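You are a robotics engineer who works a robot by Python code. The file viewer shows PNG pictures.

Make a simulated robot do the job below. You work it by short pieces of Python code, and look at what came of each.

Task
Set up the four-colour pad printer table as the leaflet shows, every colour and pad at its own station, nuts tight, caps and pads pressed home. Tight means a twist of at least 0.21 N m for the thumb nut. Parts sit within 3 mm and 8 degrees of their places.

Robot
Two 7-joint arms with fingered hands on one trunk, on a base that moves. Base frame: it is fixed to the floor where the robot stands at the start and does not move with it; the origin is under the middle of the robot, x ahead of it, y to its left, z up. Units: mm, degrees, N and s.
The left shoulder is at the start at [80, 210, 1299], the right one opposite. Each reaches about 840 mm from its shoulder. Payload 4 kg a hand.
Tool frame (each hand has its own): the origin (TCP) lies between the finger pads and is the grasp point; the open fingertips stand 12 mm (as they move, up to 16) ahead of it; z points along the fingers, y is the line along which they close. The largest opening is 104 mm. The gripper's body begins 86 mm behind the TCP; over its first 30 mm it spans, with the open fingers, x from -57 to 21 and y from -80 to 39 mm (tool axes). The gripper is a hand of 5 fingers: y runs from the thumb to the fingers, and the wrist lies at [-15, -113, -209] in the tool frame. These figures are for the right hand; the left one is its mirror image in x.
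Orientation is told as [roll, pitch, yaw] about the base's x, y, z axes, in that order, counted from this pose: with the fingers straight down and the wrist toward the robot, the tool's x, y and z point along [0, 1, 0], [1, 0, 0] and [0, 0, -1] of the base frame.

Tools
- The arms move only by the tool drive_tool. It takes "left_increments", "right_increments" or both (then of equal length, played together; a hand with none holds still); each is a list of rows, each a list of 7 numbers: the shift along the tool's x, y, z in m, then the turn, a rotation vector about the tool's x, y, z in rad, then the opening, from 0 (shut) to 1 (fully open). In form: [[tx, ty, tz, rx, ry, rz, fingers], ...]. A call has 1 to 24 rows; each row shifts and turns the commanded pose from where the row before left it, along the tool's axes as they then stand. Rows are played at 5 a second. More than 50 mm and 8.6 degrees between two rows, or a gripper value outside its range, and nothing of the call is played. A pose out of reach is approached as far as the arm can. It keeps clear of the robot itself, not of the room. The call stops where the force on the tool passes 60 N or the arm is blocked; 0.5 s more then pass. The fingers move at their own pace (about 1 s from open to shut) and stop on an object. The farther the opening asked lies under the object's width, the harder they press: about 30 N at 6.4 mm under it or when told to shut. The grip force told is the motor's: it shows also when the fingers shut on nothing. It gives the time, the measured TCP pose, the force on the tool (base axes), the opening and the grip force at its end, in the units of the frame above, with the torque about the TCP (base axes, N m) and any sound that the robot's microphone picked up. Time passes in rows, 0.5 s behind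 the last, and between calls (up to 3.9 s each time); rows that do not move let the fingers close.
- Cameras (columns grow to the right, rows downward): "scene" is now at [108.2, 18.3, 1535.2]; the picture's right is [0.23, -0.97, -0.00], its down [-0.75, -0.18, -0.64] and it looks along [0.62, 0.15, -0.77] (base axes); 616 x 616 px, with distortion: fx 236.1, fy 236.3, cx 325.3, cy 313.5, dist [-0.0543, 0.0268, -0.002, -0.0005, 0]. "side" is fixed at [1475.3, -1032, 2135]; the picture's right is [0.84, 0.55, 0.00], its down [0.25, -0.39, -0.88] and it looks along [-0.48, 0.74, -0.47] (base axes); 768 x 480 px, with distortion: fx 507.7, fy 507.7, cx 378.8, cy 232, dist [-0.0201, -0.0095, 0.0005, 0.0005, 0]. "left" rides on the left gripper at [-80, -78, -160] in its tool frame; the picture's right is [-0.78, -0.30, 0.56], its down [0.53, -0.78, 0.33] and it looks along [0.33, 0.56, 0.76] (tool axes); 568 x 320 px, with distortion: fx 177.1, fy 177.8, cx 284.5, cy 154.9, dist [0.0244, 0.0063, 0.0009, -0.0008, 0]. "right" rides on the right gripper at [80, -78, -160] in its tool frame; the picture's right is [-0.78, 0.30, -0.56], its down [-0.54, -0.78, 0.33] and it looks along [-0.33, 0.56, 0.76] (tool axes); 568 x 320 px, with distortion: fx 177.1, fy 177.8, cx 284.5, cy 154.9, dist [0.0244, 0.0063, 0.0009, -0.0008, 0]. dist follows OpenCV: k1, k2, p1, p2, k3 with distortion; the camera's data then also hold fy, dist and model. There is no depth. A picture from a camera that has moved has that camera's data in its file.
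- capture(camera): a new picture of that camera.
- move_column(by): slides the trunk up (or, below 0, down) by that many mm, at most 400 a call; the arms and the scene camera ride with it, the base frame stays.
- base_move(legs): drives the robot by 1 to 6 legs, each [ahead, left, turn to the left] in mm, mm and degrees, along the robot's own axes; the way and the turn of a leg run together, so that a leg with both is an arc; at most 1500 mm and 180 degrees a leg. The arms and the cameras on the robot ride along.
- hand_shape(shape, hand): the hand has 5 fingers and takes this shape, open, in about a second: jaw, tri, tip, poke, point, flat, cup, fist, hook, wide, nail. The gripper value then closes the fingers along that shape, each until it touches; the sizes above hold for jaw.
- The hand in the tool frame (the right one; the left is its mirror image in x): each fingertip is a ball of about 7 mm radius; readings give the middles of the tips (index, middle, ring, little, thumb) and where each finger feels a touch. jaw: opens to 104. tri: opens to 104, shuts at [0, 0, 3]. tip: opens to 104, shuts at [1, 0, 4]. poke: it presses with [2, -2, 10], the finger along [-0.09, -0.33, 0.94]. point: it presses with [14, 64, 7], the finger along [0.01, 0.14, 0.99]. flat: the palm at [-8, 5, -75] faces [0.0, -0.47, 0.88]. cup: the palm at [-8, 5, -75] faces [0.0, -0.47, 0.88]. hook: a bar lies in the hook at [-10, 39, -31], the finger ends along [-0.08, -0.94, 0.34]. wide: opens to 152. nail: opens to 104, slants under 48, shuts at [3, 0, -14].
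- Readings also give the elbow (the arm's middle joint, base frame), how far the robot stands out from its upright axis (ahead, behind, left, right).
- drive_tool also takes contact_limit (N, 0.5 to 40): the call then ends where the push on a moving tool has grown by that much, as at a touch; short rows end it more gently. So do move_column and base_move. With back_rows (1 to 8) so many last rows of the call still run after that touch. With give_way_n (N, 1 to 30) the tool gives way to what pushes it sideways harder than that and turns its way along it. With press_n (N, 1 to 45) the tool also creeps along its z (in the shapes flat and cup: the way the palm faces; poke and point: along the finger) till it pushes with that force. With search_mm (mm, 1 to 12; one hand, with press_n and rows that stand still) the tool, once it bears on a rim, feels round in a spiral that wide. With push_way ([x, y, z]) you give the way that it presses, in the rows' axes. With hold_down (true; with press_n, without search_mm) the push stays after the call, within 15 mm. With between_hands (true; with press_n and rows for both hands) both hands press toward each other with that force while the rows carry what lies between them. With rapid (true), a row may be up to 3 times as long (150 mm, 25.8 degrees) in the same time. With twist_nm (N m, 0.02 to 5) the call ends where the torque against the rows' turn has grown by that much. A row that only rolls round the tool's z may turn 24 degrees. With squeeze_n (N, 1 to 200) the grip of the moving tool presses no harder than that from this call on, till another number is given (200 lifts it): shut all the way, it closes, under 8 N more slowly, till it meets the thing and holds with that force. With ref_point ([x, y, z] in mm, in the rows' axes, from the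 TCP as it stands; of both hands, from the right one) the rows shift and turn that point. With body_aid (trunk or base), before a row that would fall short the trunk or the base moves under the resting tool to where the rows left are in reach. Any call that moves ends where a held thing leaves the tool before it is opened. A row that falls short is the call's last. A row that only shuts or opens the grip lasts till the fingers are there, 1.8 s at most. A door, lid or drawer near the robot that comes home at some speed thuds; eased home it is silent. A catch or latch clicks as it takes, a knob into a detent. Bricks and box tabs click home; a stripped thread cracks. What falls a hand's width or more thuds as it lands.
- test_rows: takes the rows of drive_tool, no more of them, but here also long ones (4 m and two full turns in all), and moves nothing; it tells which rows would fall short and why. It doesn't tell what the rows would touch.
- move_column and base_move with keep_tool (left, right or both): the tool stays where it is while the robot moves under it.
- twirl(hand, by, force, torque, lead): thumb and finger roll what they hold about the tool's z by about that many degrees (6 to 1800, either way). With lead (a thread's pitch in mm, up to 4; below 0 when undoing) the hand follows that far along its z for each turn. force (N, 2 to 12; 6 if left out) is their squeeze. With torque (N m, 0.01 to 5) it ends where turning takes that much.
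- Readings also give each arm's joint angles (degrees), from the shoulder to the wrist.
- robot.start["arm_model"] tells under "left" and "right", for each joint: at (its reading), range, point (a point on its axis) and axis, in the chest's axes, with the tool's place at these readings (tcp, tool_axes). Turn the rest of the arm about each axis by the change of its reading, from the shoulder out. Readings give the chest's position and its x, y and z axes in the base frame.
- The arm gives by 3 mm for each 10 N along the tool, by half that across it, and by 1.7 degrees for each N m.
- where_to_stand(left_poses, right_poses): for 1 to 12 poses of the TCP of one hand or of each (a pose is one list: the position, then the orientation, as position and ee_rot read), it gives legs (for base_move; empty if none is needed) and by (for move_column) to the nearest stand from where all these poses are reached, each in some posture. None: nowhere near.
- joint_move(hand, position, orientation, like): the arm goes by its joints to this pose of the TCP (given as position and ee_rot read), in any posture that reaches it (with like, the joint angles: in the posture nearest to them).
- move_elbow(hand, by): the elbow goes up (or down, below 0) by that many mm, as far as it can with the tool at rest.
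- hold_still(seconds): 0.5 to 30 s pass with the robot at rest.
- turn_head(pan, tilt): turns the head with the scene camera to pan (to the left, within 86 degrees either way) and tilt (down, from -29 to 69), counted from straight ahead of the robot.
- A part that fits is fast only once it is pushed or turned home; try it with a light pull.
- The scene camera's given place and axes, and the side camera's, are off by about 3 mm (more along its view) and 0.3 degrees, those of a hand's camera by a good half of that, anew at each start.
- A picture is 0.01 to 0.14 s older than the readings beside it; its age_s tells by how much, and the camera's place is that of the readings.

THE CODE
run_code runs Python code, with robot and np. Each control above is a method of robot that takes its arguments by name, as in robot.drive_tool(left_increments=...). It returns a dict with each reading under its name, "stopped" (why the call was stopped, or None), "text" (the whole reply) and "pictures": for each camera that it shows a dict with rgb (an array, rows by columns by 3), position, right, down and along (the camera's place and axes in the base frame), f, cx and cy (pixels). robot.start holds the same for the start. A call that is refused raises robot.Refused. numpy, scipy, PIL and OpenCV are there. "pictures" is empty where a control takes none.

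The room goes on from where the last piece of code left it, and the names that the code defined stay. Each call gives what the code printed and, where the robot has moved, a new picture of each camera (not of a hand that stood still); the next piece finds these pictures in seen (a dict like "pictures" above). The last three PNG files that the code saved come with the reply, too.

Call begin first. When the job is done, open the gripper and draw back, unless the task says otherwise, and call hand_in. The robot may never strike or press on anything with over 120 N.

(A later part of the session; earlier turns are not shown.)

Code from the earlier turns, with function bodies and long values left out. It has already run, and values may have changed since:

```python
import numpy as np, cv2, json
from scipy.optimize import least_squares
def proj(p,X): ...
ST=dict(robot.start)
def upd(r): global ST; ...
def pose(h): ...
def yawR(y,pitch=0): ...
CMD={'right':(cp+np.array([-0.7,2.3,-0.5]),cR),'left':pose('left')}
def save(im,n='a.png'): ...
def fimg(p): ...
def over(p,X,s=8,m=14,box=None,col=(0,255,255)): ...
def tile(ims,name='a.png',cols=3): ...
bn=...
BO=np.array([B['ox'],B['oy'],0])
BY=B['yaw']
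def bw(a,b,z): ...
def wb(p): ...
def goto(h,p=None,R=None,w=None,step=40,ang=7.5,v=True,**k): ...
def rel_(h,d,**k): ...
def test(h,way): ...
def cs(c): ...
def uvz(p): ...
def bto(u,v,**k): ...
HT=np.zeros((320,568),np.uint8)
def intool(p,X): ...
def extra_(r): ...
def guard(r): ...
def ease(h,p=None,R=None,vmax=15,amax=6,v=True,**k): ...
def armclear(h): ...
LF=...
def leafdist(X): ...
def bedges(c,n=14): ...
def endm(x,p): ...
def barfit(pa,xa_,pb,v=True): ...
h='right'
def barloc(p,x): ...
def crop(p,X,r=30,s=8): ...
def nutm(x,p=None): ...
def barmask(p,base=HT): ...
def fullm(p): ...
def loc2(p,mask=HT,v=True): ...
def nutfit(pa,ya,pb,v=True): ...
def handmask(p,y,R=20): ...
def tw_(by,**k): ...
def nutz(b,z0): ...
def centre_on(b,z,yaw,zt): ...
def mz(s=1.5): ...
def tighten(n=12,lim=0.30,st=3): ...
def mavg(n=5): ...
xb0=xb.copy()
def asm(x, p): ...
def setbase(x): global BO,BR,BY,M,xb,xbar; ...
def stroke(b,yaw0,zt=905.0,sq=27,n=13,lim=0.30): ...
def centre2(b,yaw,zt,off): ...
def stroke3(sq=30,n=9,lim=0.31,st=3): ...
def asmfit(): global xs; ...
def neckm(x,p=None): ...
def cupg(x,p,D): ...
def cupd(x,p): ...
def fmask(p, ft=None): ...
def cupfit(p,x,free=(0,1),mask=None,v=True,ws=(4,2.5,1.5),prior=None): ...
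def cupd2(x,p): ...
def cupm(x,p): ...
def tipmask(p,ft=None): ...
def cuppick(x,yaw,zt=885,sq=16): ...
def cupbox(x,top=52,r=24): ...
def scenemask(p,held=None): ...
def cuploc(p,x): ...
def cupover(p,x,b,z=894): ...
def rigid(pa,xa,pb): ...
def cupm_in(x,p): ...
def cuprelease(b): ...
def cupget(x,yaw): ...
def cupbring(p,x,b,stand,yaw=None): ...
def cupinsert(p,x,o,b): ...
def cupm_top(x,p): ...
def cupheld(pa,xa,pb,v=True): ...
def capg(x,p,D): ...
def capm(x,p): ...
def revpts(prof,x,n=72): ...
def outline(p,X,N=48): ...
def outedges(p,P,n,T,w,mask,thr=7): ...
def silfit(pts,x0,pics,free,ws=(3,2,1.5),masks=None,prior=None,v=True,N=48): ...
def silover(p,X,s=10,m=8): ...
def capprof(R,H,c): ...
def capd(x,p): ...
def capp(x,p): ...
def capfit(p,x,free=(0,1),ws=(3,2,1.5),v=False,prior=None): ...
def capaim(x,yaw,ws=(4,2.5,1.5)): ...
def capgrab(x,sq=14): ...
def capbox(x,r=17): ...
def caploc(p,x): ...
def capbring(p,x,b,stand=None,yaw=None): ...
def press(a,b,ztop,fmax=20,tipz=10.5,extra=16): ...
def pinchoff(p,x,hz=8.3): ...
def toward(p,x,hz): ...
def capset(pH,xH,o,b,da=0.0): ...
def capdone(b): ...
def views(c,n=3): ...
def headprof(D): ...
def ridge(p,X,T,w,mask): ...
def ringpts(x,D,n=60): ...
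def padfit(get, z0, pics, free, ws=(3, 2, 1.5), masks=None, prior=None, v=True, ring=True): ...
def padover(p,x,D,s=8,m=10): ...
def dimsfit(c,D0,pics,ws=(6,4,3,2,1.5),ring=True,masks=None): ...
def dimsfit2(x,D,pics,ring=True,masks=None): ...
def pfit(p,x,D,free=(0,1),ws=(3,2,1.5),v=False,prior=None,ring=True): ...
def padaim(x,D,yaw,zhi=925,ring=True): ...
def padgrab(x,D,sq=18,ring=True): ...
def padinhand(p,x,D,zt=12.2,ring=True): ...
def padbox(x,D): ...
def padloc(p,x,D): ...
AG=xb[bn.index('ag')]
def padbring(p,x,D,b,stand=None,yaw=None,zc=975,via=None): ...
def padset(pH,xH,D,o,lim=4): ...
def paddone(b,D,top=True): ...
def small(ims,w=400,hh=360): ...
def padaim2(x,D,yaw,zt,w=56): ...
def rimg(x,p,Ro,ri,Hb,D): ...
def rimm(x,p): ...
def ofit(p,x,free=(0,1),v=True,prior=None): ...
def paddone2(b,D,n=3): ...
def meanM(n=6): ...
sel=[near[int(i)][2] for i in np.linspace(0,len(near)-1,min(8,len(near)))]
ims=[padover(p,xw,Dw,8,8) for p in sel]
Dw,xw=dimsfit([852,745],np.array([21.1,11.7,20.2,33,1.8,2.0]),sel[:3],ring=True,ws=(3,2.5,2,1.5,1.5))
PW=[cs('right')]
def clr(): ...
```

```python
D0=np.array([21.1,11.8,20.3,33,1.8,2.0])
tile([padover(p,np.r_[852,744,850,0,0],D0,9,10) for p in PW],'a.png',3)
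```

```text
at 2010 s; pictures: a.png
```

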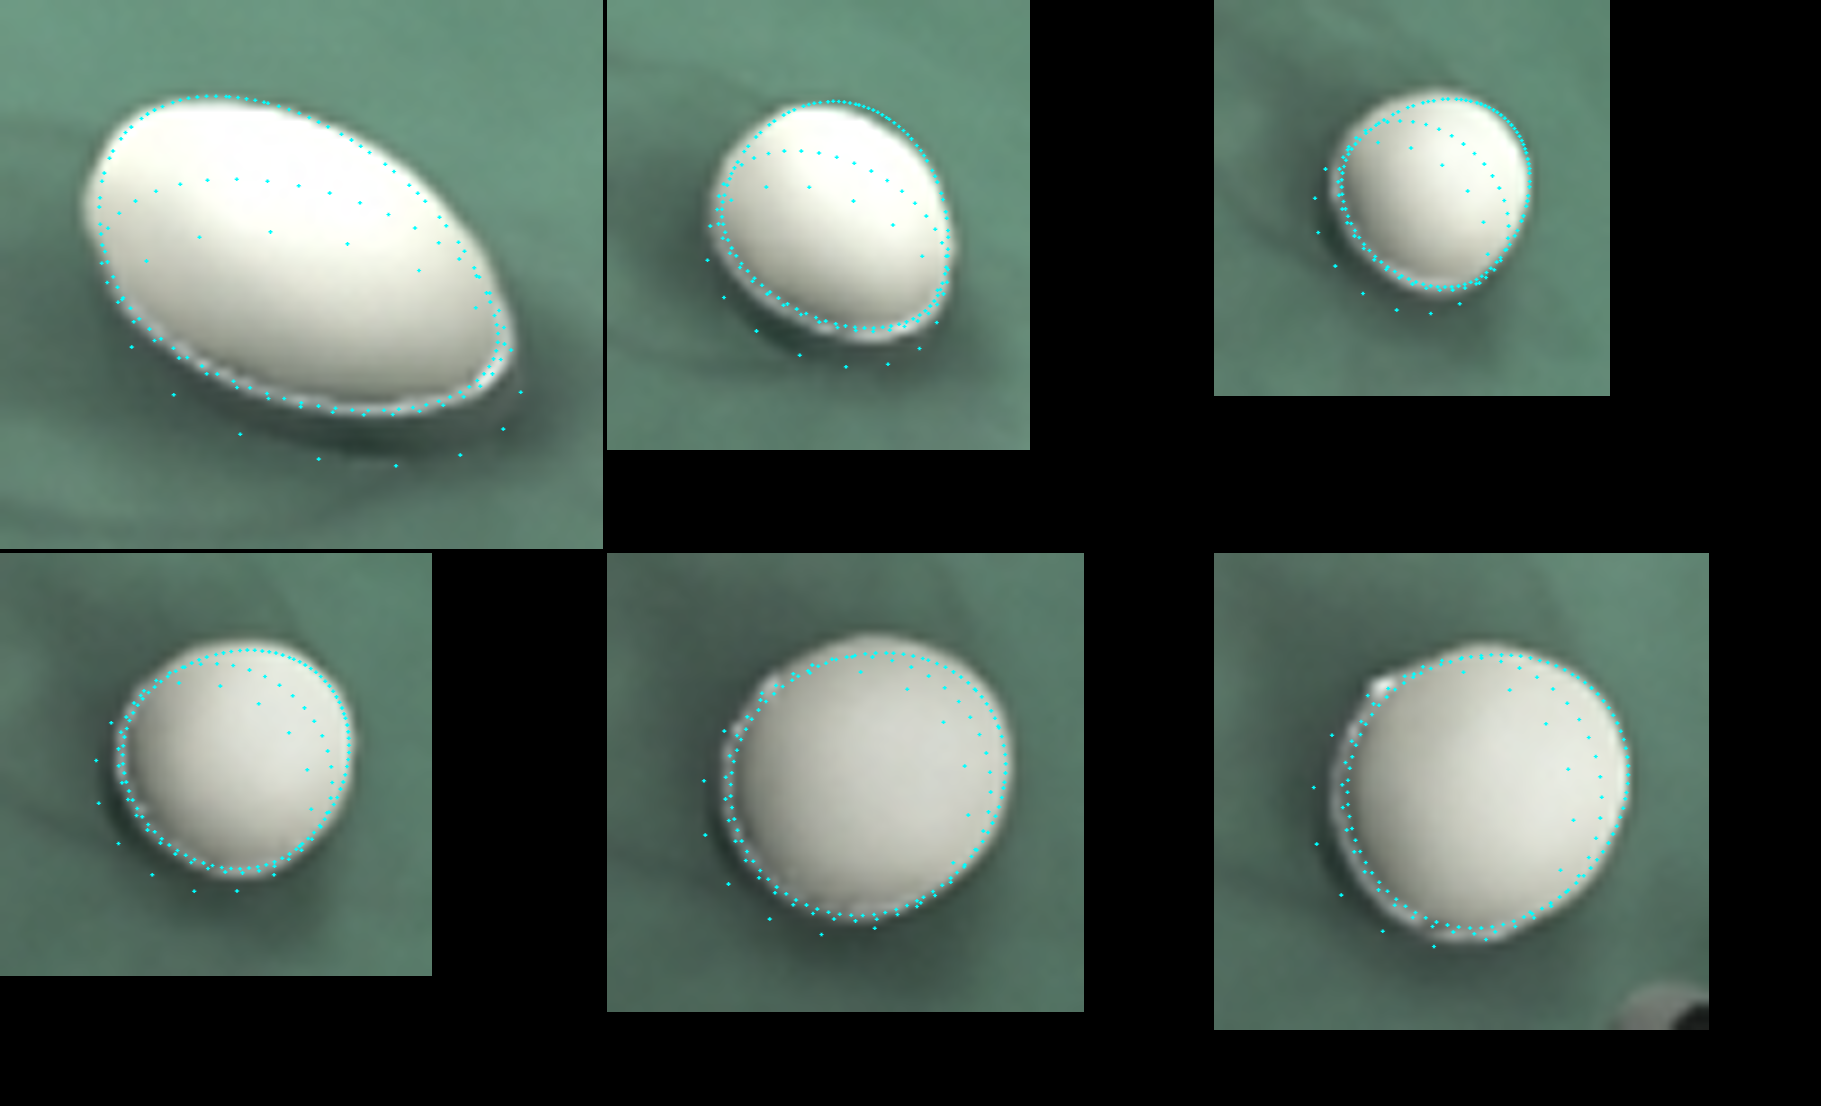

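```python
def wprof(D): return [(D[0],D[1])]+headprof(D)
def wfit(get,z0,pics,free,ws=(3,2,1.5),masks=None,prior=None,v=True):
    z=np.array(z0,float);zi=z.copy();free=list(free)
    for w in ws:
        E=[]
        for j,p in enumerate(pics):
            x,D=get(z,j);mk=HT if masks is None else masks[j];Xh=revpts(wprof(D),x,48)
            P,n,T=outline(p,Xh,56)
            s=np.arange(-w-1,w+1.01,0.25);pts=P[:,None,:]+s[None,:,None]*n[:,None,:];im=fimg(p)[...,0].astype(np.float32);pr=0
            for o in(-.6,0,.6):
                q=(pts+o*T[:,None,:]).astype(np.float32);pr=pr+cv2.remap(im,q[...,0],q[...,1],cv2.INTER_CUBIC)/3
            g=pr[:,:-4]-pr[:,4:];sg=s[2:-2];k=np.clip(g.argmax(1),2,len(sg)-3);I=np.arange(len(P));a,b,c=g[I,k-2],g[I,k],g[I,k+2]
            off=sg[k]+np.clip(.25*(a-c)/(a-2*b+c-1e-9),-.3,.3);ok=b>18
            u=np.round(P+2*n).astype(int);ok&=(u[:,0]>3)&(u[:,0]<564)&(u[:,1]>3)&(u[:,1]<316)
            ok&=mk[np.clip(u[:,1],0,319),np.clip(u[:,0],0,567)]==0
            e=P+off[:,None]*n;E.append((n[ok],(e*n).sum(1)[ok]))
        def res(q):
            y=z.copy();y[free]=q;r=[]
            for j,(p,(n,d)) in enumerate(zip(pics,E)):
                x,D=get(y,j);r.append(((proj(p,revpts(wprof(D),x,48))@n.T).max(0)-d)/.3)
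            if prior is not None: r.append(((y-zi)/np.array(prior))[free])
            return np.concatenate(r)
        s_=least_squares(res,z[free],loss='cauchy',max_nfev=25);z[free]=s_.x
    if v: print(' wpad',z[:8],'n',[len(e[1]) for e in E],'med px %.2f'%(.3*np.median(np.abs(s_.fun))))
    return z
def wdims(x,D,pics,masks=None):
    n=len(pics);z=np.r_[D,np.tile(x[:3],n)]
    z=wfit(lambda z,j:([*z[6+3*j:9+3*j],0,0],z[:6]),z,pics,range(len(z)),ws=(4,3,2,1.5),prior=np.r_[[.7,.4,1,3,.4,.4],np.tile([1,1,.5],n)],masks=masks)
    X=z[6:].reshape(-1,3);print(X);return z[:6],X
Dw,XW=wdims(np.r_[852,744,850],np.array([22,11.9,21,33,1.9,2.0]),PW+sel[:2])
tile([padover(p,np.r_[XW[i],0,0],Dw,9,10) for i,p in enumerate(PW)],'a.png',3)
```

```text
wpad [ 21.74  11.82  21.67  29.78   2.07   2.06 852.68 744.14] n [56, 56, 56, 56, 56, 55, 56, 56] med px 0.09
[[852.68 744.14 849.81]
 [851.07 742.44 849.98]
 [850.74 743.45 850.  ]
 [851.74 744.09 850.32]
 [851.42 744.75 849.99]
 [851.33 743.27 849.93]
 [852.55 744.86 849.46]
 [852.09 744.16 850.22]]
at 2010 s; pictures: a.png
```

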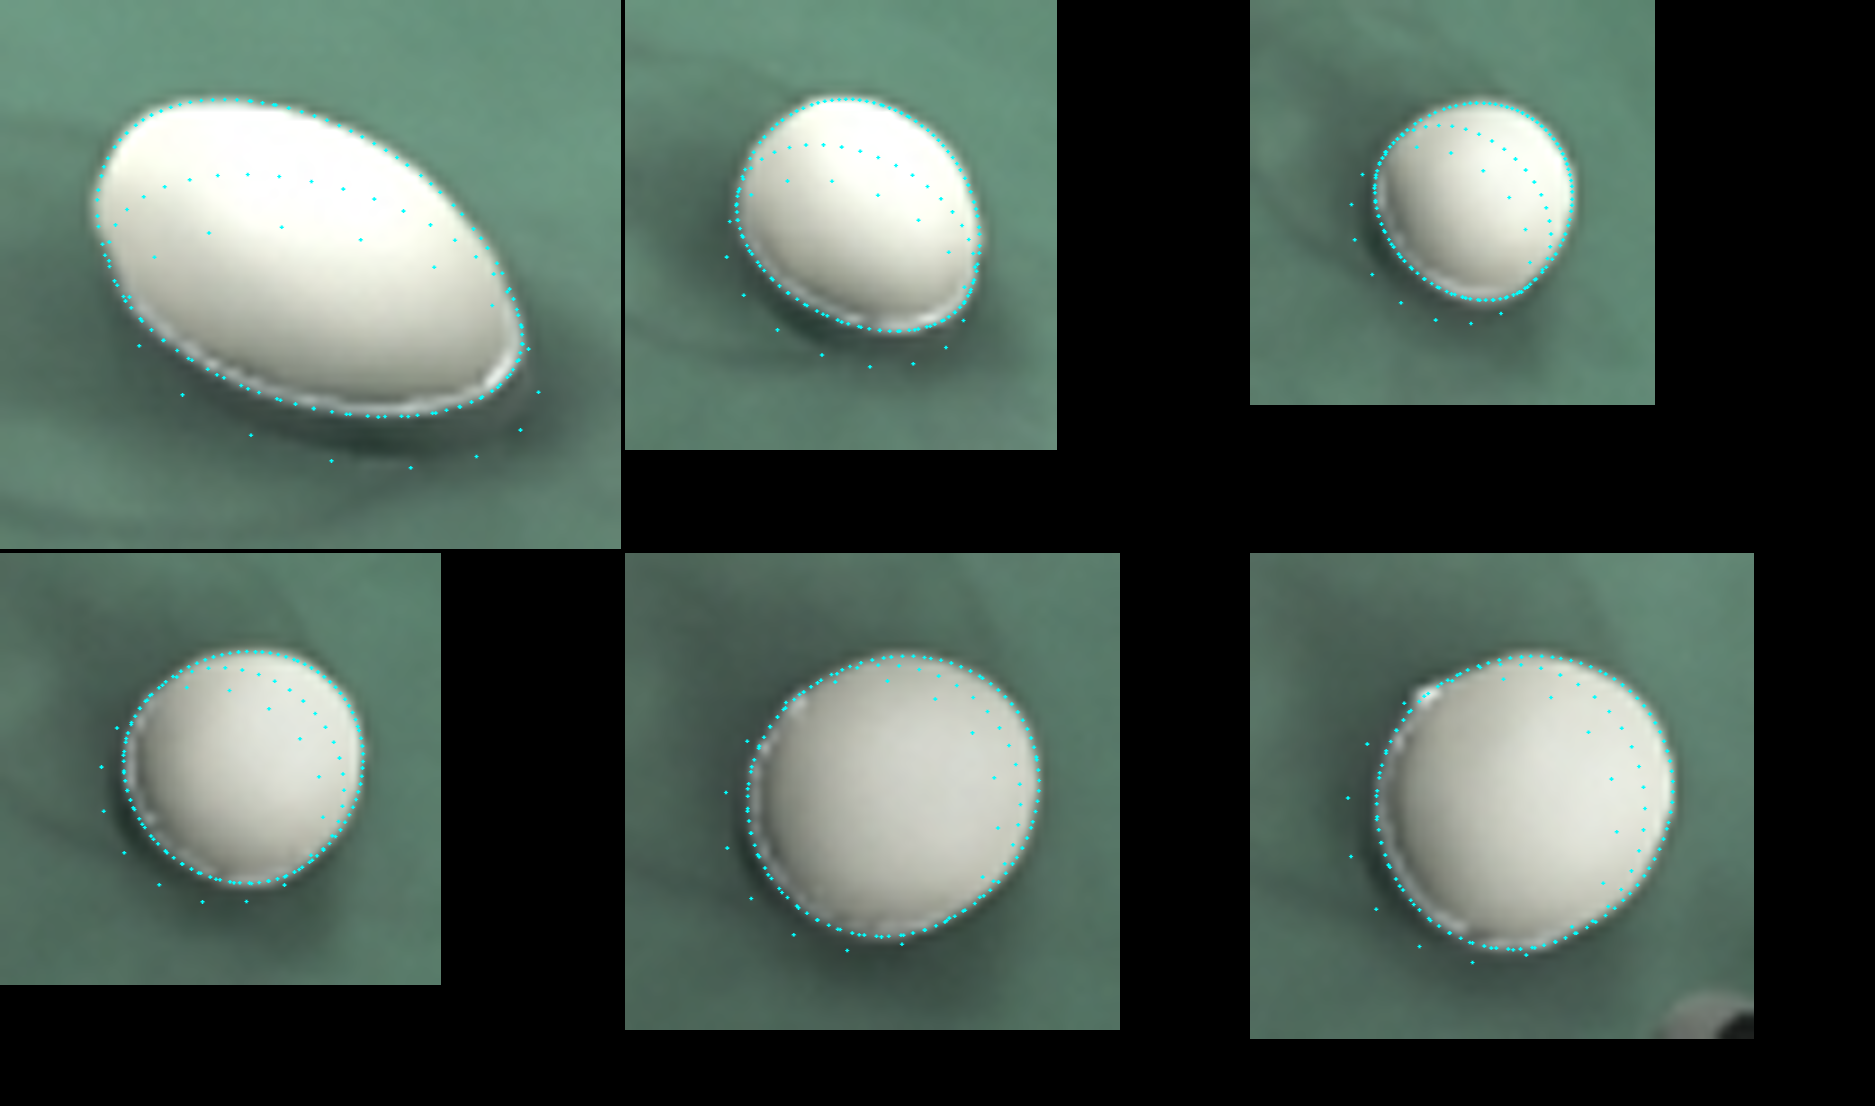

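```python
pfit_col=pfit
def pfit_w(p,x,D,free=(0,1),ws=(3,2,1.5),v=False,prior=None,ring=True):
    return wfit(lambda z,j:(z,D),x,[p],free,ws=ws,masks=[tipmask(p)],v=v,prior=prior)
pfit=pfit_w
x=np.r_[851.6,744,850,0,0]
p,x=padaim(x,Dw,92,zhi=930);clr()
save(padover(p,x,Dw,9,25),'a.png');print(ST['right_fingertips'],ST.get('right_touch'))
```

```text
wpad [852.05 743.19 850.     0.     0.  ] n [56] med px 0.05
 pad [850.38 743.59] [ 0.56 -1.61 33.4 ]
 pad [851.33 744.29] [-0.07 -0.53 17.66]
right p [850.4, 744.3, 862.3] rot [0.1, 0.0, 91.8] F [0.1, -0.1, 1.3] M [0.04, 0.02, 0.01] w 62.7 g 0.0 stop: stopped in row 10 (right hand): the force on the tool changed by as much as was asked; the commanded pose now lies on the row's line, as far along as the tool got
    meas-cmd [-0.66 -1.86  0.  ] [-0.    0.1  -0.05] q [-7.4, 57.7, -70.5, 38.1, 86.1, -50.2, -55.3] elb [697.5, 390.1, 1133.7]
 pad [850.24 743.03] [-0.49 -0.61 12.5 ]
 arm 124 cam 99 elbow [697.5, 390.1, 1133.7] q [-7.4, 57.7, -70.5, 38.2, 86.0, -50.2, -55.2]
[[8.3, 38.5, 4.4], [-8.4, 39.3, 4.2], [-25.1, -7.7, -55.5], [-36.6, -9.9, -62.1], [-0.6, -40.0, 3.5]] [None, [-13.8, 38.8, 13.3], None, None, None]
at 2022 s; pictures: scene, right, side, a.png
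```

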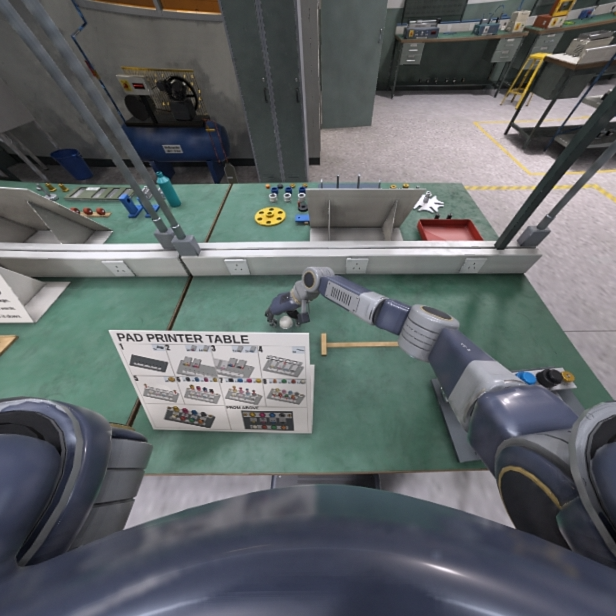

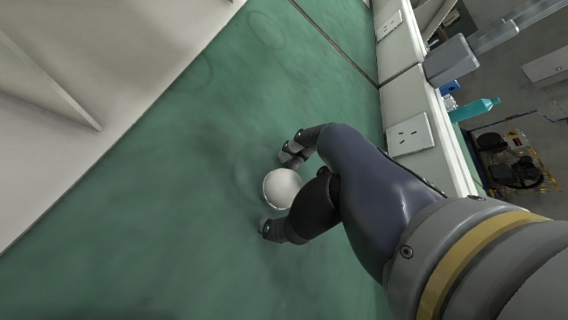

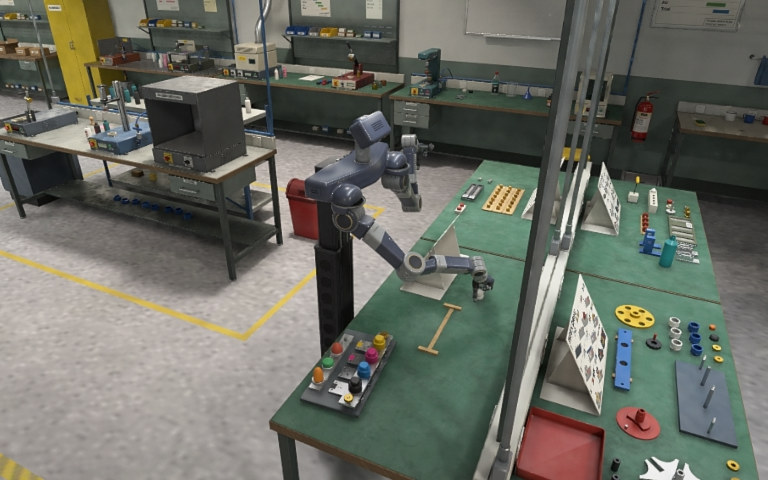

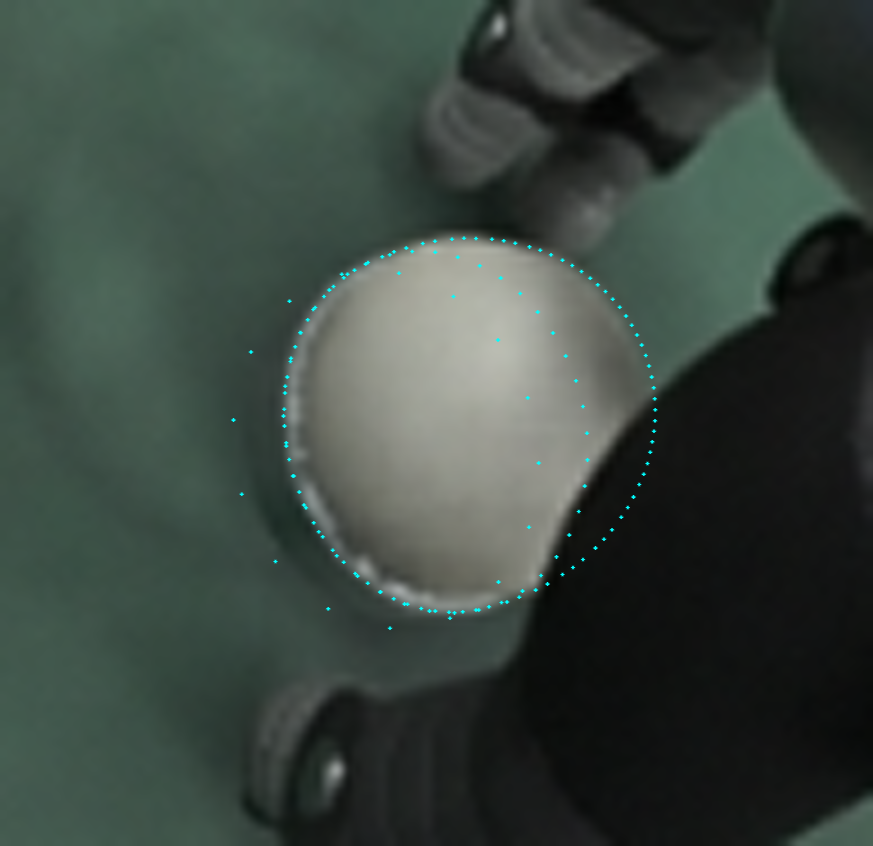

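```python
pb,xb=padgrab(x,Dw)
xH=padinhand(pb,xb,Dw);pH=pb
y=pfit(pb,xH,Dw,free=(0,1,2),ws=(2,1.5),v=True);print('xyz free',intool(pb,y[:3]))
clr()
```

```text
right p [850.6, 744.3, 862.6] rot [0.2, 0.1, 91.8] F [0.4, -0.4, 0.4] M [0.02, -0.01, -0.01] w 35.3 g 17.8 stop: None
[[9.1, 24.2, 4.5], [-8.7, 26.1, 3.9], [-24.2, -6.6, -61.4], [-36.2, -8.6, -65.6], [0.1, -27.5, 3.4]] [[6.7, 20.6, 4.0], [-7.0, 21.1, 3.8], None, None, [-0.1, -22.3, 3.7]]
 wpad [850.45 743.21 850.     0.     0.  ] n [18] med px 0.12
 in tool [-0.54 -0.68 12.61]
 wpad [850.86 744.86 877.83  -0.01   0.04] n [16] med px 0.07
 in tool [-0.7  -0.54 12.61] 34.8 18.0 [[9.1, 24.2, 4.5], [-8.7, 26.1, 3.9], [-24.6, -5.2, -65.1], [-37.1, -5.5, -70.5], [0.1, -27.5, 3.4]] [0.3, 0.6, -1.3]
 wpad [850.73 744.67 878.24  -0.01   0.04] n [16] med px 0.07
 in tool [-0.56 -0.72 12.2 ] tips centre [-2.53 -0.41]
 wpad [851.37 745.59 876.26  -0.01   0.04] n [16] med px 0.09
xyz free [-1.24  0.18 14.18]
 arm 127 cam 107 elbow [703.1, 382.8, 1144.3] q [-5.2, 59.4, -71.0, 43.2, 84.0, -52.7, -50.3]
at 2028 s; pictures: scene, right, side, a.png
```

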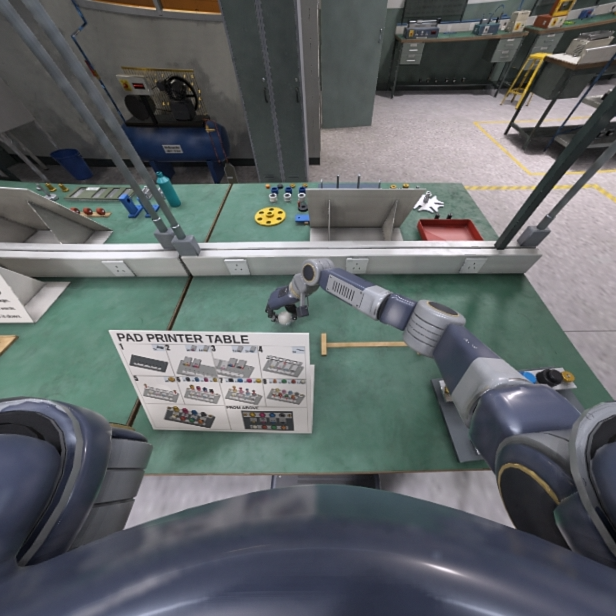

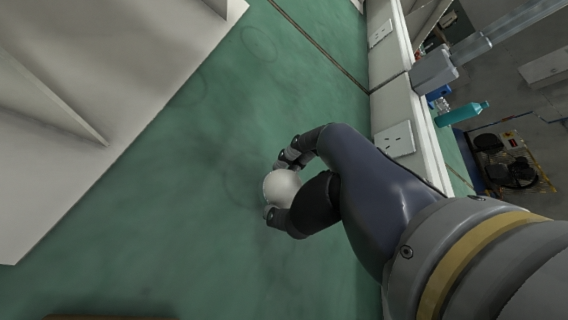

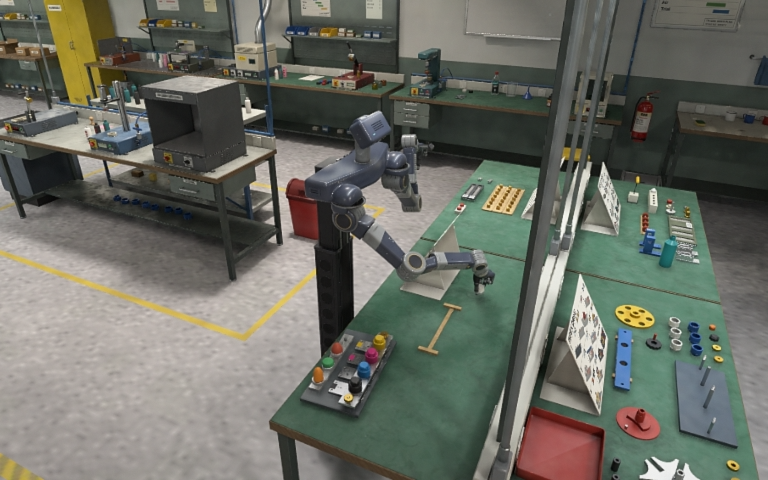

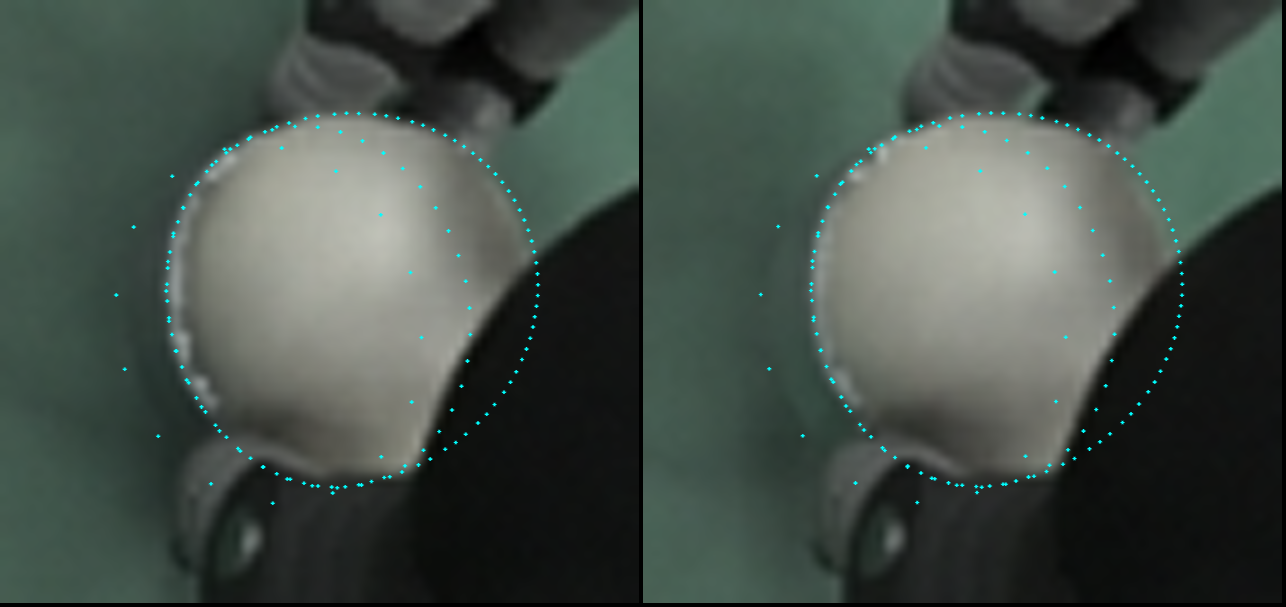

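```python
guard(ease(h,[868,744,950],vmax=12,v=False));clr()
guard(ease(h,[890,600,985],vmax=18,v=False));clr()
guard(ease(h,[870,520,1000],yawR(50),vmax=18,v=False));clr()
guard(ease(h,[825,465,1000],yawR(BY),vmax=18,v=False));clr()
p=cs('right');x=rigid(pH,xH,p);y=pfit(p,x,Dw,v=True);print(intool(p,y[:3]),ST['right_width'])
guard(bto(-250,610));clr()
guard(bto(-385,450));clr();print(pose(h)[0],bw(AG,114,985))
test(h,[(bw(AG,114,985),yawR(BY),None),(bw(AG,114,888),yawR(BY),None)])
```

```text
arm 160 cam 109 elbow [719.0, 377.0, 1167.5] q [-3.1, 65.5, -70.6, 46.6, 85.4, -58.5, -46.5]
 arm 215 cam 164 elbow [705.4, 259.9, 1163.1] q [21.4, 63.6, -70.7, 64.4, 86.3, -69.8, -51.7]
 arm 213 cam 136 elbow [635.6, 184.1, 1130.5] q [44.0, 56.5, -78.8, 95.5, 56.1, -64.9, 1.4]
 arm 194 cam 113 elbow [584.7, 181.5, 1089.7] q [52.9, 45.6, -84.4, 114.7, 23.5, -83.9, 42.8]
 wpad [822.36 461.77 986.79  -0.22  -0.09] n [18] med px 0.76
[-0.9  -0.77 12.2 ] 34.3
base [202.8, 382.4, 7.3] [-254.74  610.14] None
 arm 318 cam 281 elbow [439.6, 20.1, 1090.4] q [53.1, 45.5, -84.5, 114.6, 23.5, -83.5, 42.6]
base [90.2, 211.7, 6.6] [-387.84  454.9 ] None
 arm 487 cam 473 elbow [331.1, -156.8, 1090.9] q [53.1, 45.5, -84.5, 114.6, 23.5, -83.6, 42.7]
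[570.3 123.7 999.2] [557.11 165.74 985.  ]
every row is in reach
right fingertips at the last pose, as now bent (base frame): [[579.0, 180.0, 884.0], [583.0, 164.0, 885.0], [559.0, 141.0, 953.0], [560.0, 129.0, 959.0], [532.0, 161.0, 885.0]]
at 2044 s; pictures: scene, right, left, side
```

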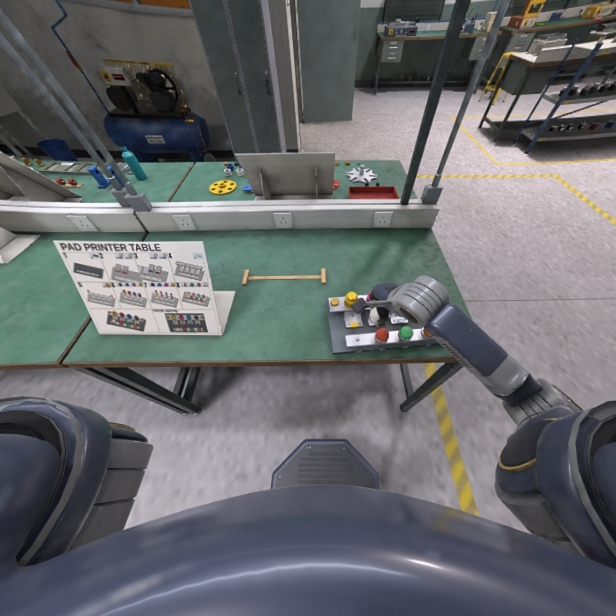

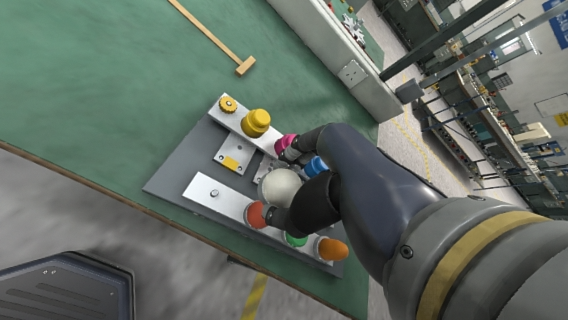

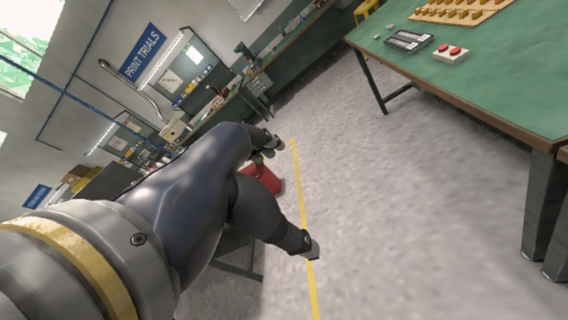

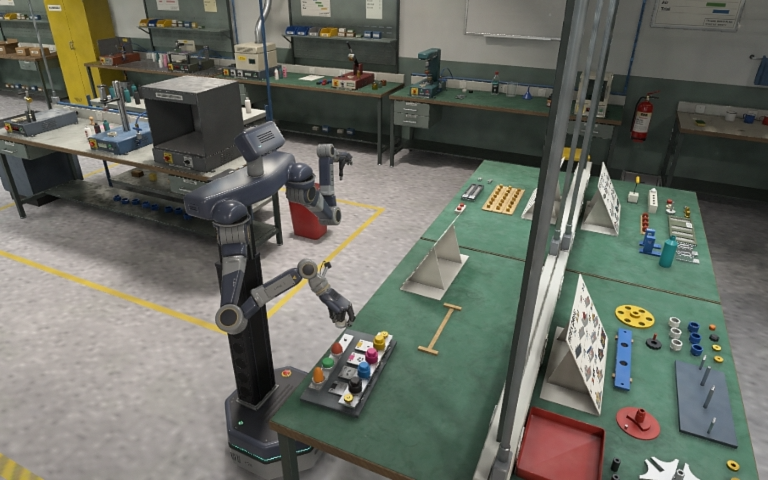

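```python
p3,x3,o=padbring(pH,xH,Dw,114,zc=990)
print(ST['right_width'],ST['right_grip_force'],ST['right_force'])
```

```text
Traceback (most recent call last):
  File "code171", line 8, in padloc
    pl=loc2(p,scenemask(p,padbox(x,D)));o,R=carry(p,pl,x[:3],Rx(x[3])@Ry(x[4]))
  File "code89", line 14, in loc2
    def loc2(p,mask=HT,v=True): return loc(p,mask,fullm(p),v=v)
                                                  ~~~~~^^^
  File "code89", line 8, in fullm
    B=basem(xb,None,'prgs');c=p['position'] if 'position' in p else None
  File "code16", line 8, in basem
    for sg in(1,-1): add(circ([0,b+sg*d['pd']/2,d['zp']],d['rp'],8),1)
                                      ~^^^^^^
KeyError: 'pd'
at 2051 s; pictures: scene, right, side
```

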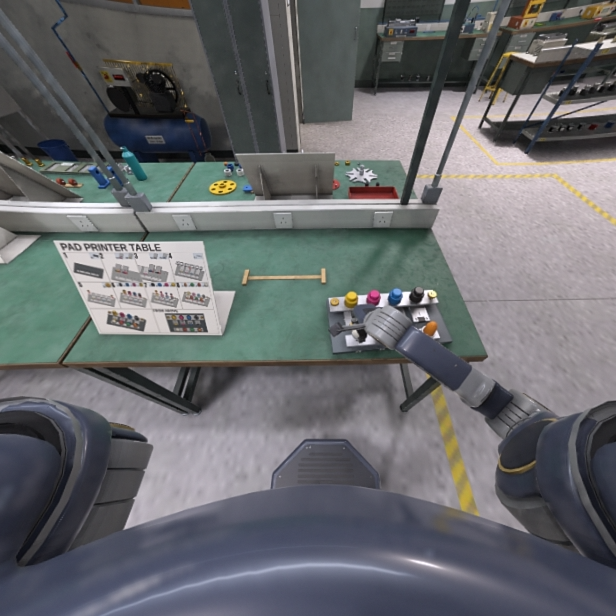

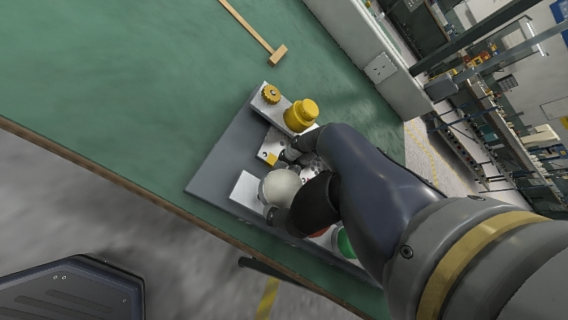

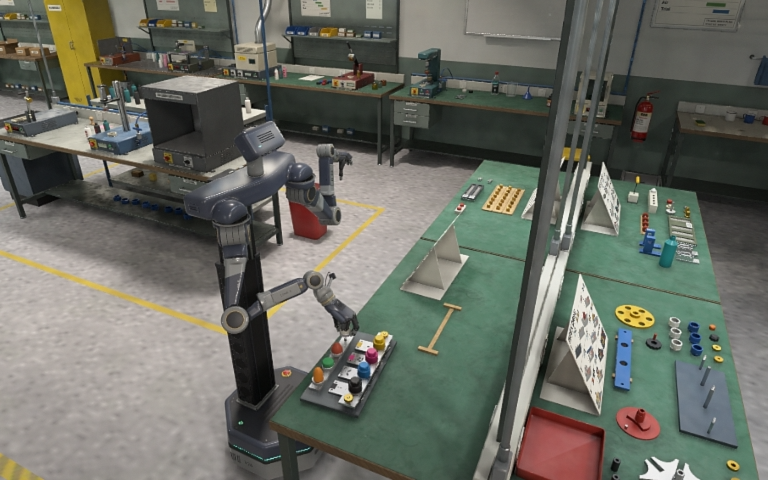

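```python
xb=xb0.copy();xb[:3]=[BO[0],BO[1],BY];print(xb[:3],bn[:3])
p1=cs('right');x1=rigid(pH,xH,p1);pl,o,R=padloc(p1,x1,Dw)
save(over(pl,fullm(pl)[0],s=3,box=(120,50,440,320)),'b.png')
y=pfit(p1,x1,Dw,v=True);print(intool(p1,y[:3]),intool(p1,x1[:3]))
save(padover(p1,x1,Dw,9,14),'a.png')
```

```text
[638.5   67.    12.48] ['ox', 'oy', 'yaw']
 loc [ 0.49 -0.48  0.21  0.04  0.1   0.07] n 37 med 0.13
 pad foot [-57.2  113.54 911.94] axis [-0.  0.  1.]
 wpad [557.21 165.42 911.49  -0.2   -0.16] n [17] med px 0.08
[-0.79 -0.74 12.2 ] [-0.56 -0.72 12.2 ]
at 2053 s; pictures: b.png, a.png
```

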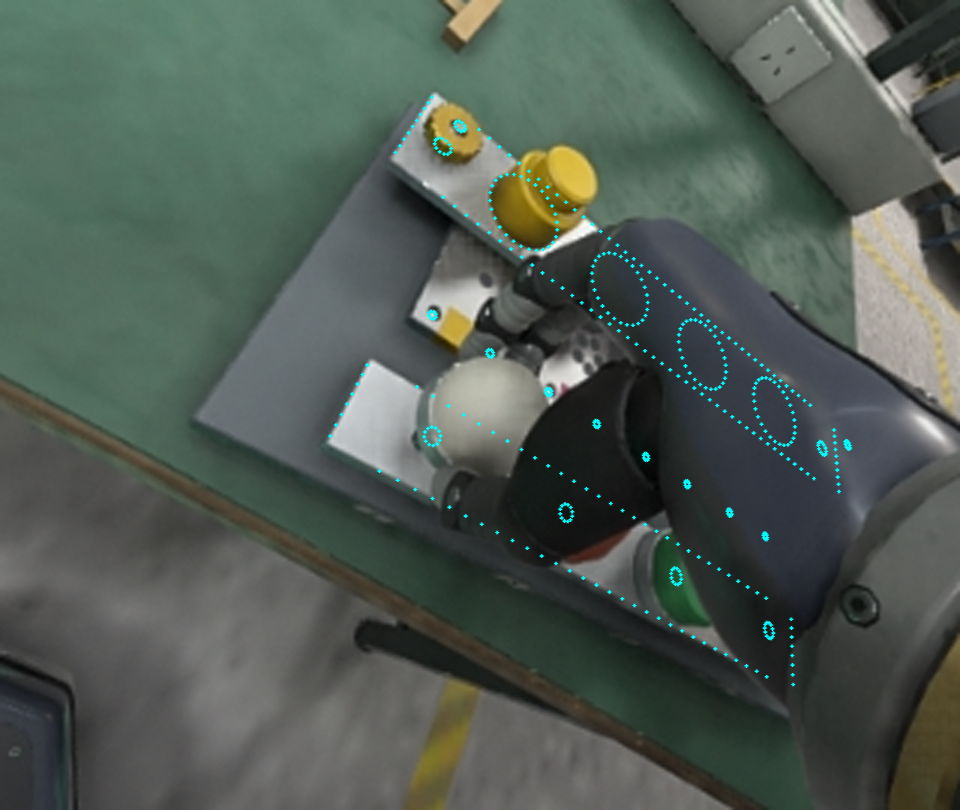

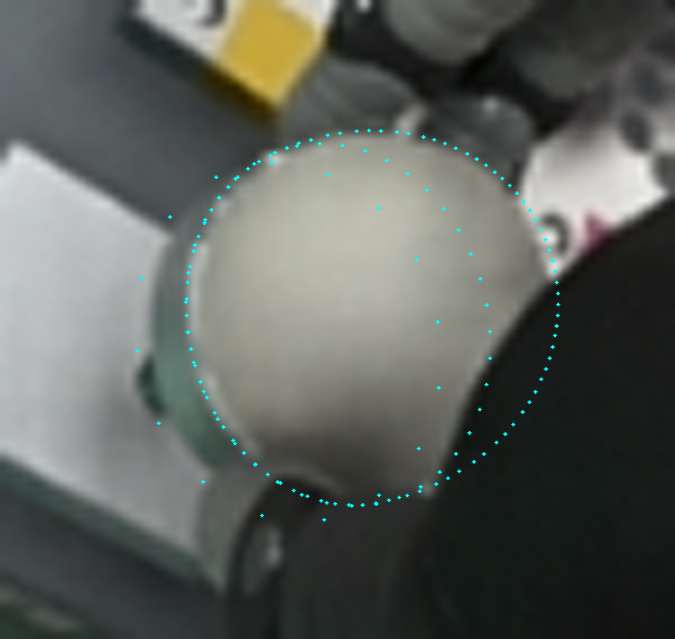

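```python
pH,xH=p1,y;b=114
pl,o,R=padloc(p1,xH,Dw)
ease(h,CMD[h][0]+bw(AG,b,897)-o,vmax=6)
p2=cs('right');x2=rigid(pH,xH,p2);pl,o,R=padloc(p2,x2,Dw)
ease(h,CMD[h][0]+bw(AG,b,890)-o,vmax=3,v=False)
for i in range(4):
    p3=cs('right');x3=rigid(pH,xH,p3);pl,o,R=padloc(p3,x3,Dw)
    d=bw(AG,b+0.2,0)-o;d[2]=0
    if np.linalg.norm(d)<0.45 or i==3: break
    rel_(h,d*0.8,v=False)
sn,o=padset(pH,xH,Dw,o);print(sn,wb(o))
```

```text
loc [ 0.49 -0.48  0.21  0.04  0.1   0.07] n 37 med 0.13
 pad foot [-57.22 113.31 911.94] axis [-0.  0.  1.]
right p [556.2, 166.0, 910.3] rot [-0.1, -0.1, 12.6] F [-1.0, -0.3, 0.0] M [0.01, -0.01, 0.0] w 34.2 g 18.4 stop: None
    meas-cmd [ 0.13 -0.22  0.24] [-0.08 -0.12  0.12] q [52.7, 36.3, -97.5, 105.6, 9.0, -72.7, 48.8] elb [308.2, -132.8, 1058.4]
 loc [-0.29 -0.71 -0.01  0.08 -0.01  0.03] n 36 med 0.10
 pad foot [-57.95 113.7  896.82] axis [-0.  0.  1.]
 loc [-0.21 -0.5   1.14 -0.02  0.    0.06] n 37 med 0.15
 pad foot [-58.44 114.79 890.26] axis [-0.  0.  1.]
 loc [ 0.34 -0.72  1.46  0.02  0.03 -0.01] n 37 med 0.18
 pad foot [-58.66 113.85 891.1 ] axis [-0.  0.  1.]
 loc [ 0.36 -0.76  1.51  0.02  0.03 -0.  ] n 37 med 0.15
 pad foot [-58.6  113.91 891.09] axis [-0.  0.  1.]
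 loc [-0.06 -0.44  1.07 -0.01  0.03  0.05] n 36 med 0.15
 pad foot [-57.35 114.52 889.98] axis [-0.  0.  1.]
right p [556.3, 166.1, 898.8] rot [0.0, -0.1, 12.7] F [-1.0, 0.4, -1.1] M [0.01, -0.01, 0.02] w 35.4 g 17.9 stop: stopped in row 7 (right hand): the force on the tool changed by as much as was asked; the commanded pose now lies on the row's line, as far along as the tool got
    meas-cmd [-0.54 -0.64  0.01] [ 0.02 -0.1   0.22] q [53.2, 35.4, -98.6, 104.1, 7.9, -71.0, 48.9] elb [303.8, -131.0, 1061.7]
 loc [-0.73 -1.58  1.16  0.08 -0.02  0.08] n 34 med 0.14
 pad foot [-57.77 114.57 886.53] axis [-0.  0.  1.]
[-1.26, -0.65, -0.53] [[7.8, 19.1, 3.8], [-8.4, 21.1, 3.1], None, None, [0.5, -22.4, 2.8]] []
False [-57.77 114.57 886.53]
at 2064 s; pictures: scene, right, side, a.png
```

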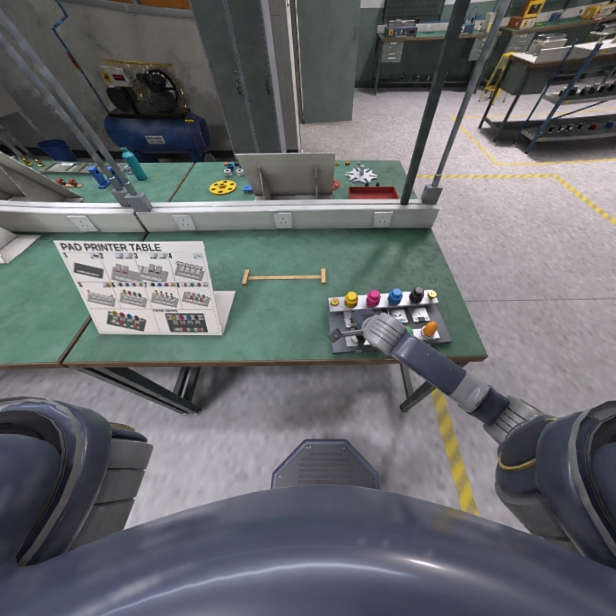

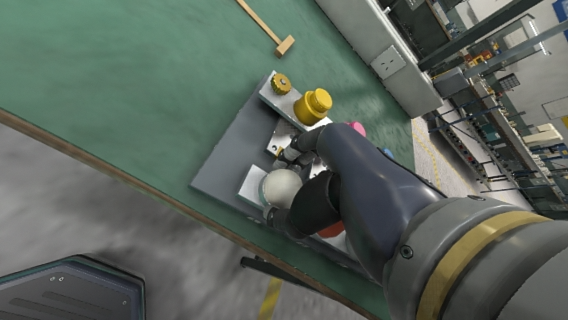

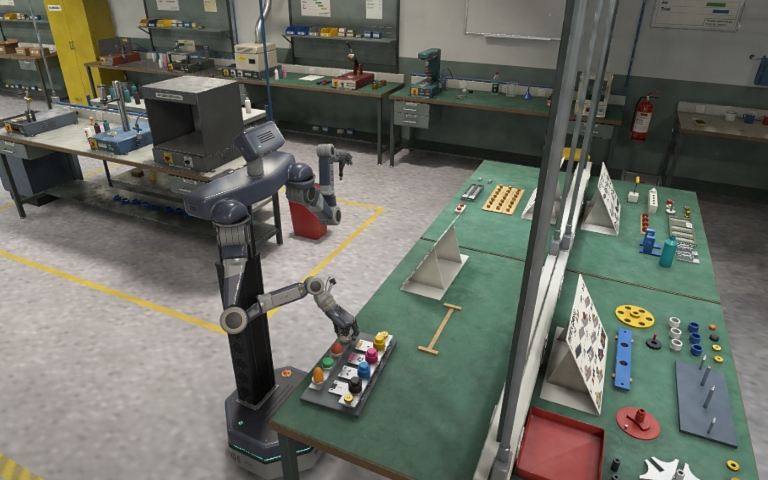

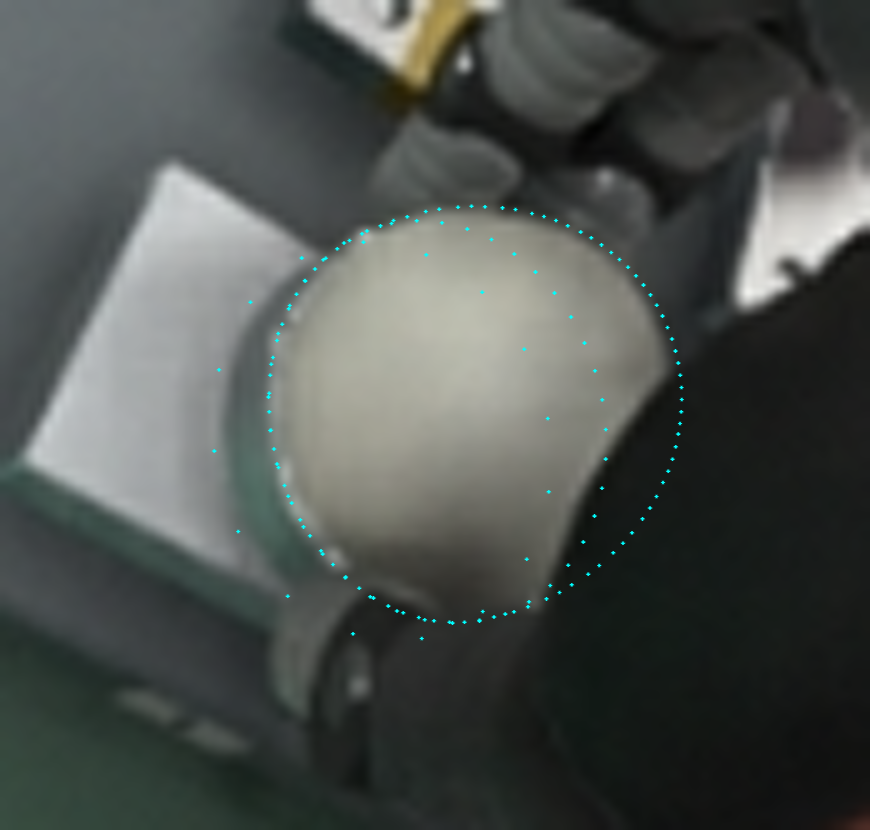

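```python
r=rel_(h,[-0.5,-0.2,0],step=0.9,v=False)
sn=False
for i in range(16):
    r=rel_(h,[0,0,-0.9],step=0.9,v=False);print(r['right_position'],r['right_force'],extra_(r))
    sn|='snap' in r['text']
    if r['right_force'][2]>6.5 or sn: break
p4=cs('right');x4=rigid(pH,xH,p4);x4=pfit(p4,x4,Dw,v=True);pl,o,R=padloc(p4,x4,Dw)
r=upd(robot.hold_still(seconds=0.6));print(r['right_mean force'],r.get('right_touch'),extra_(r))
save(padover(p4,x4,Dw,10,20),'a.png')
```

```text
[555.6, 167.1, 898.1] [-1.0, -0.2, -0.2] []
[555.5, 167.4, 897.7] [-1.1, -0.2, -0.2] []
[555.6, 166.2, 898.3] [-0.7, -0.3, -0.6] []
[556.5, 167.7, 896.3] [-0.6, -0.2, -0.9] []
[556.3, 166.1, 895.1] [-0.4, -0.1, -1.1] []
[556.5, 167.7, 896.1] [-2.1, 0.5, -0.2] []
[556.5, 167.6, 895.9] [-1.0, 0.2, -0.1] []
[556.9, 166.8, 892.8] [-1.4, 0.6, 0.0] []
[555.9, 166.6, 892.0] [-0.4, -0.3, 1.3] []
[555.9, 166.8, 892.0] [-0.8, -1.4, 1.5] []
  >> ['heard: snap']
[555.9, 166.8, 891.8] [-1.9, 0.2, 3.5] ['heard: snap']
 wpad [555.42 165.24 880.97  -0.13  -0.32] n [17] med px 0.23
 loc [-0.91 -0.46  1.96 -0.07 -0.06  0.08] n 33 med 0.17
 pad foot [-58.98 114.29 878.95] axis [-0.  0.  1.]
[-0.82, -1.19, 3.91] [[7.7, 19.0, 3.3], [-7.2, 20.7, 3.6], None, None, [0.2, -22.0, 2.7]] []
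at 2074 s; pictures: scene, right, side, a.png
```

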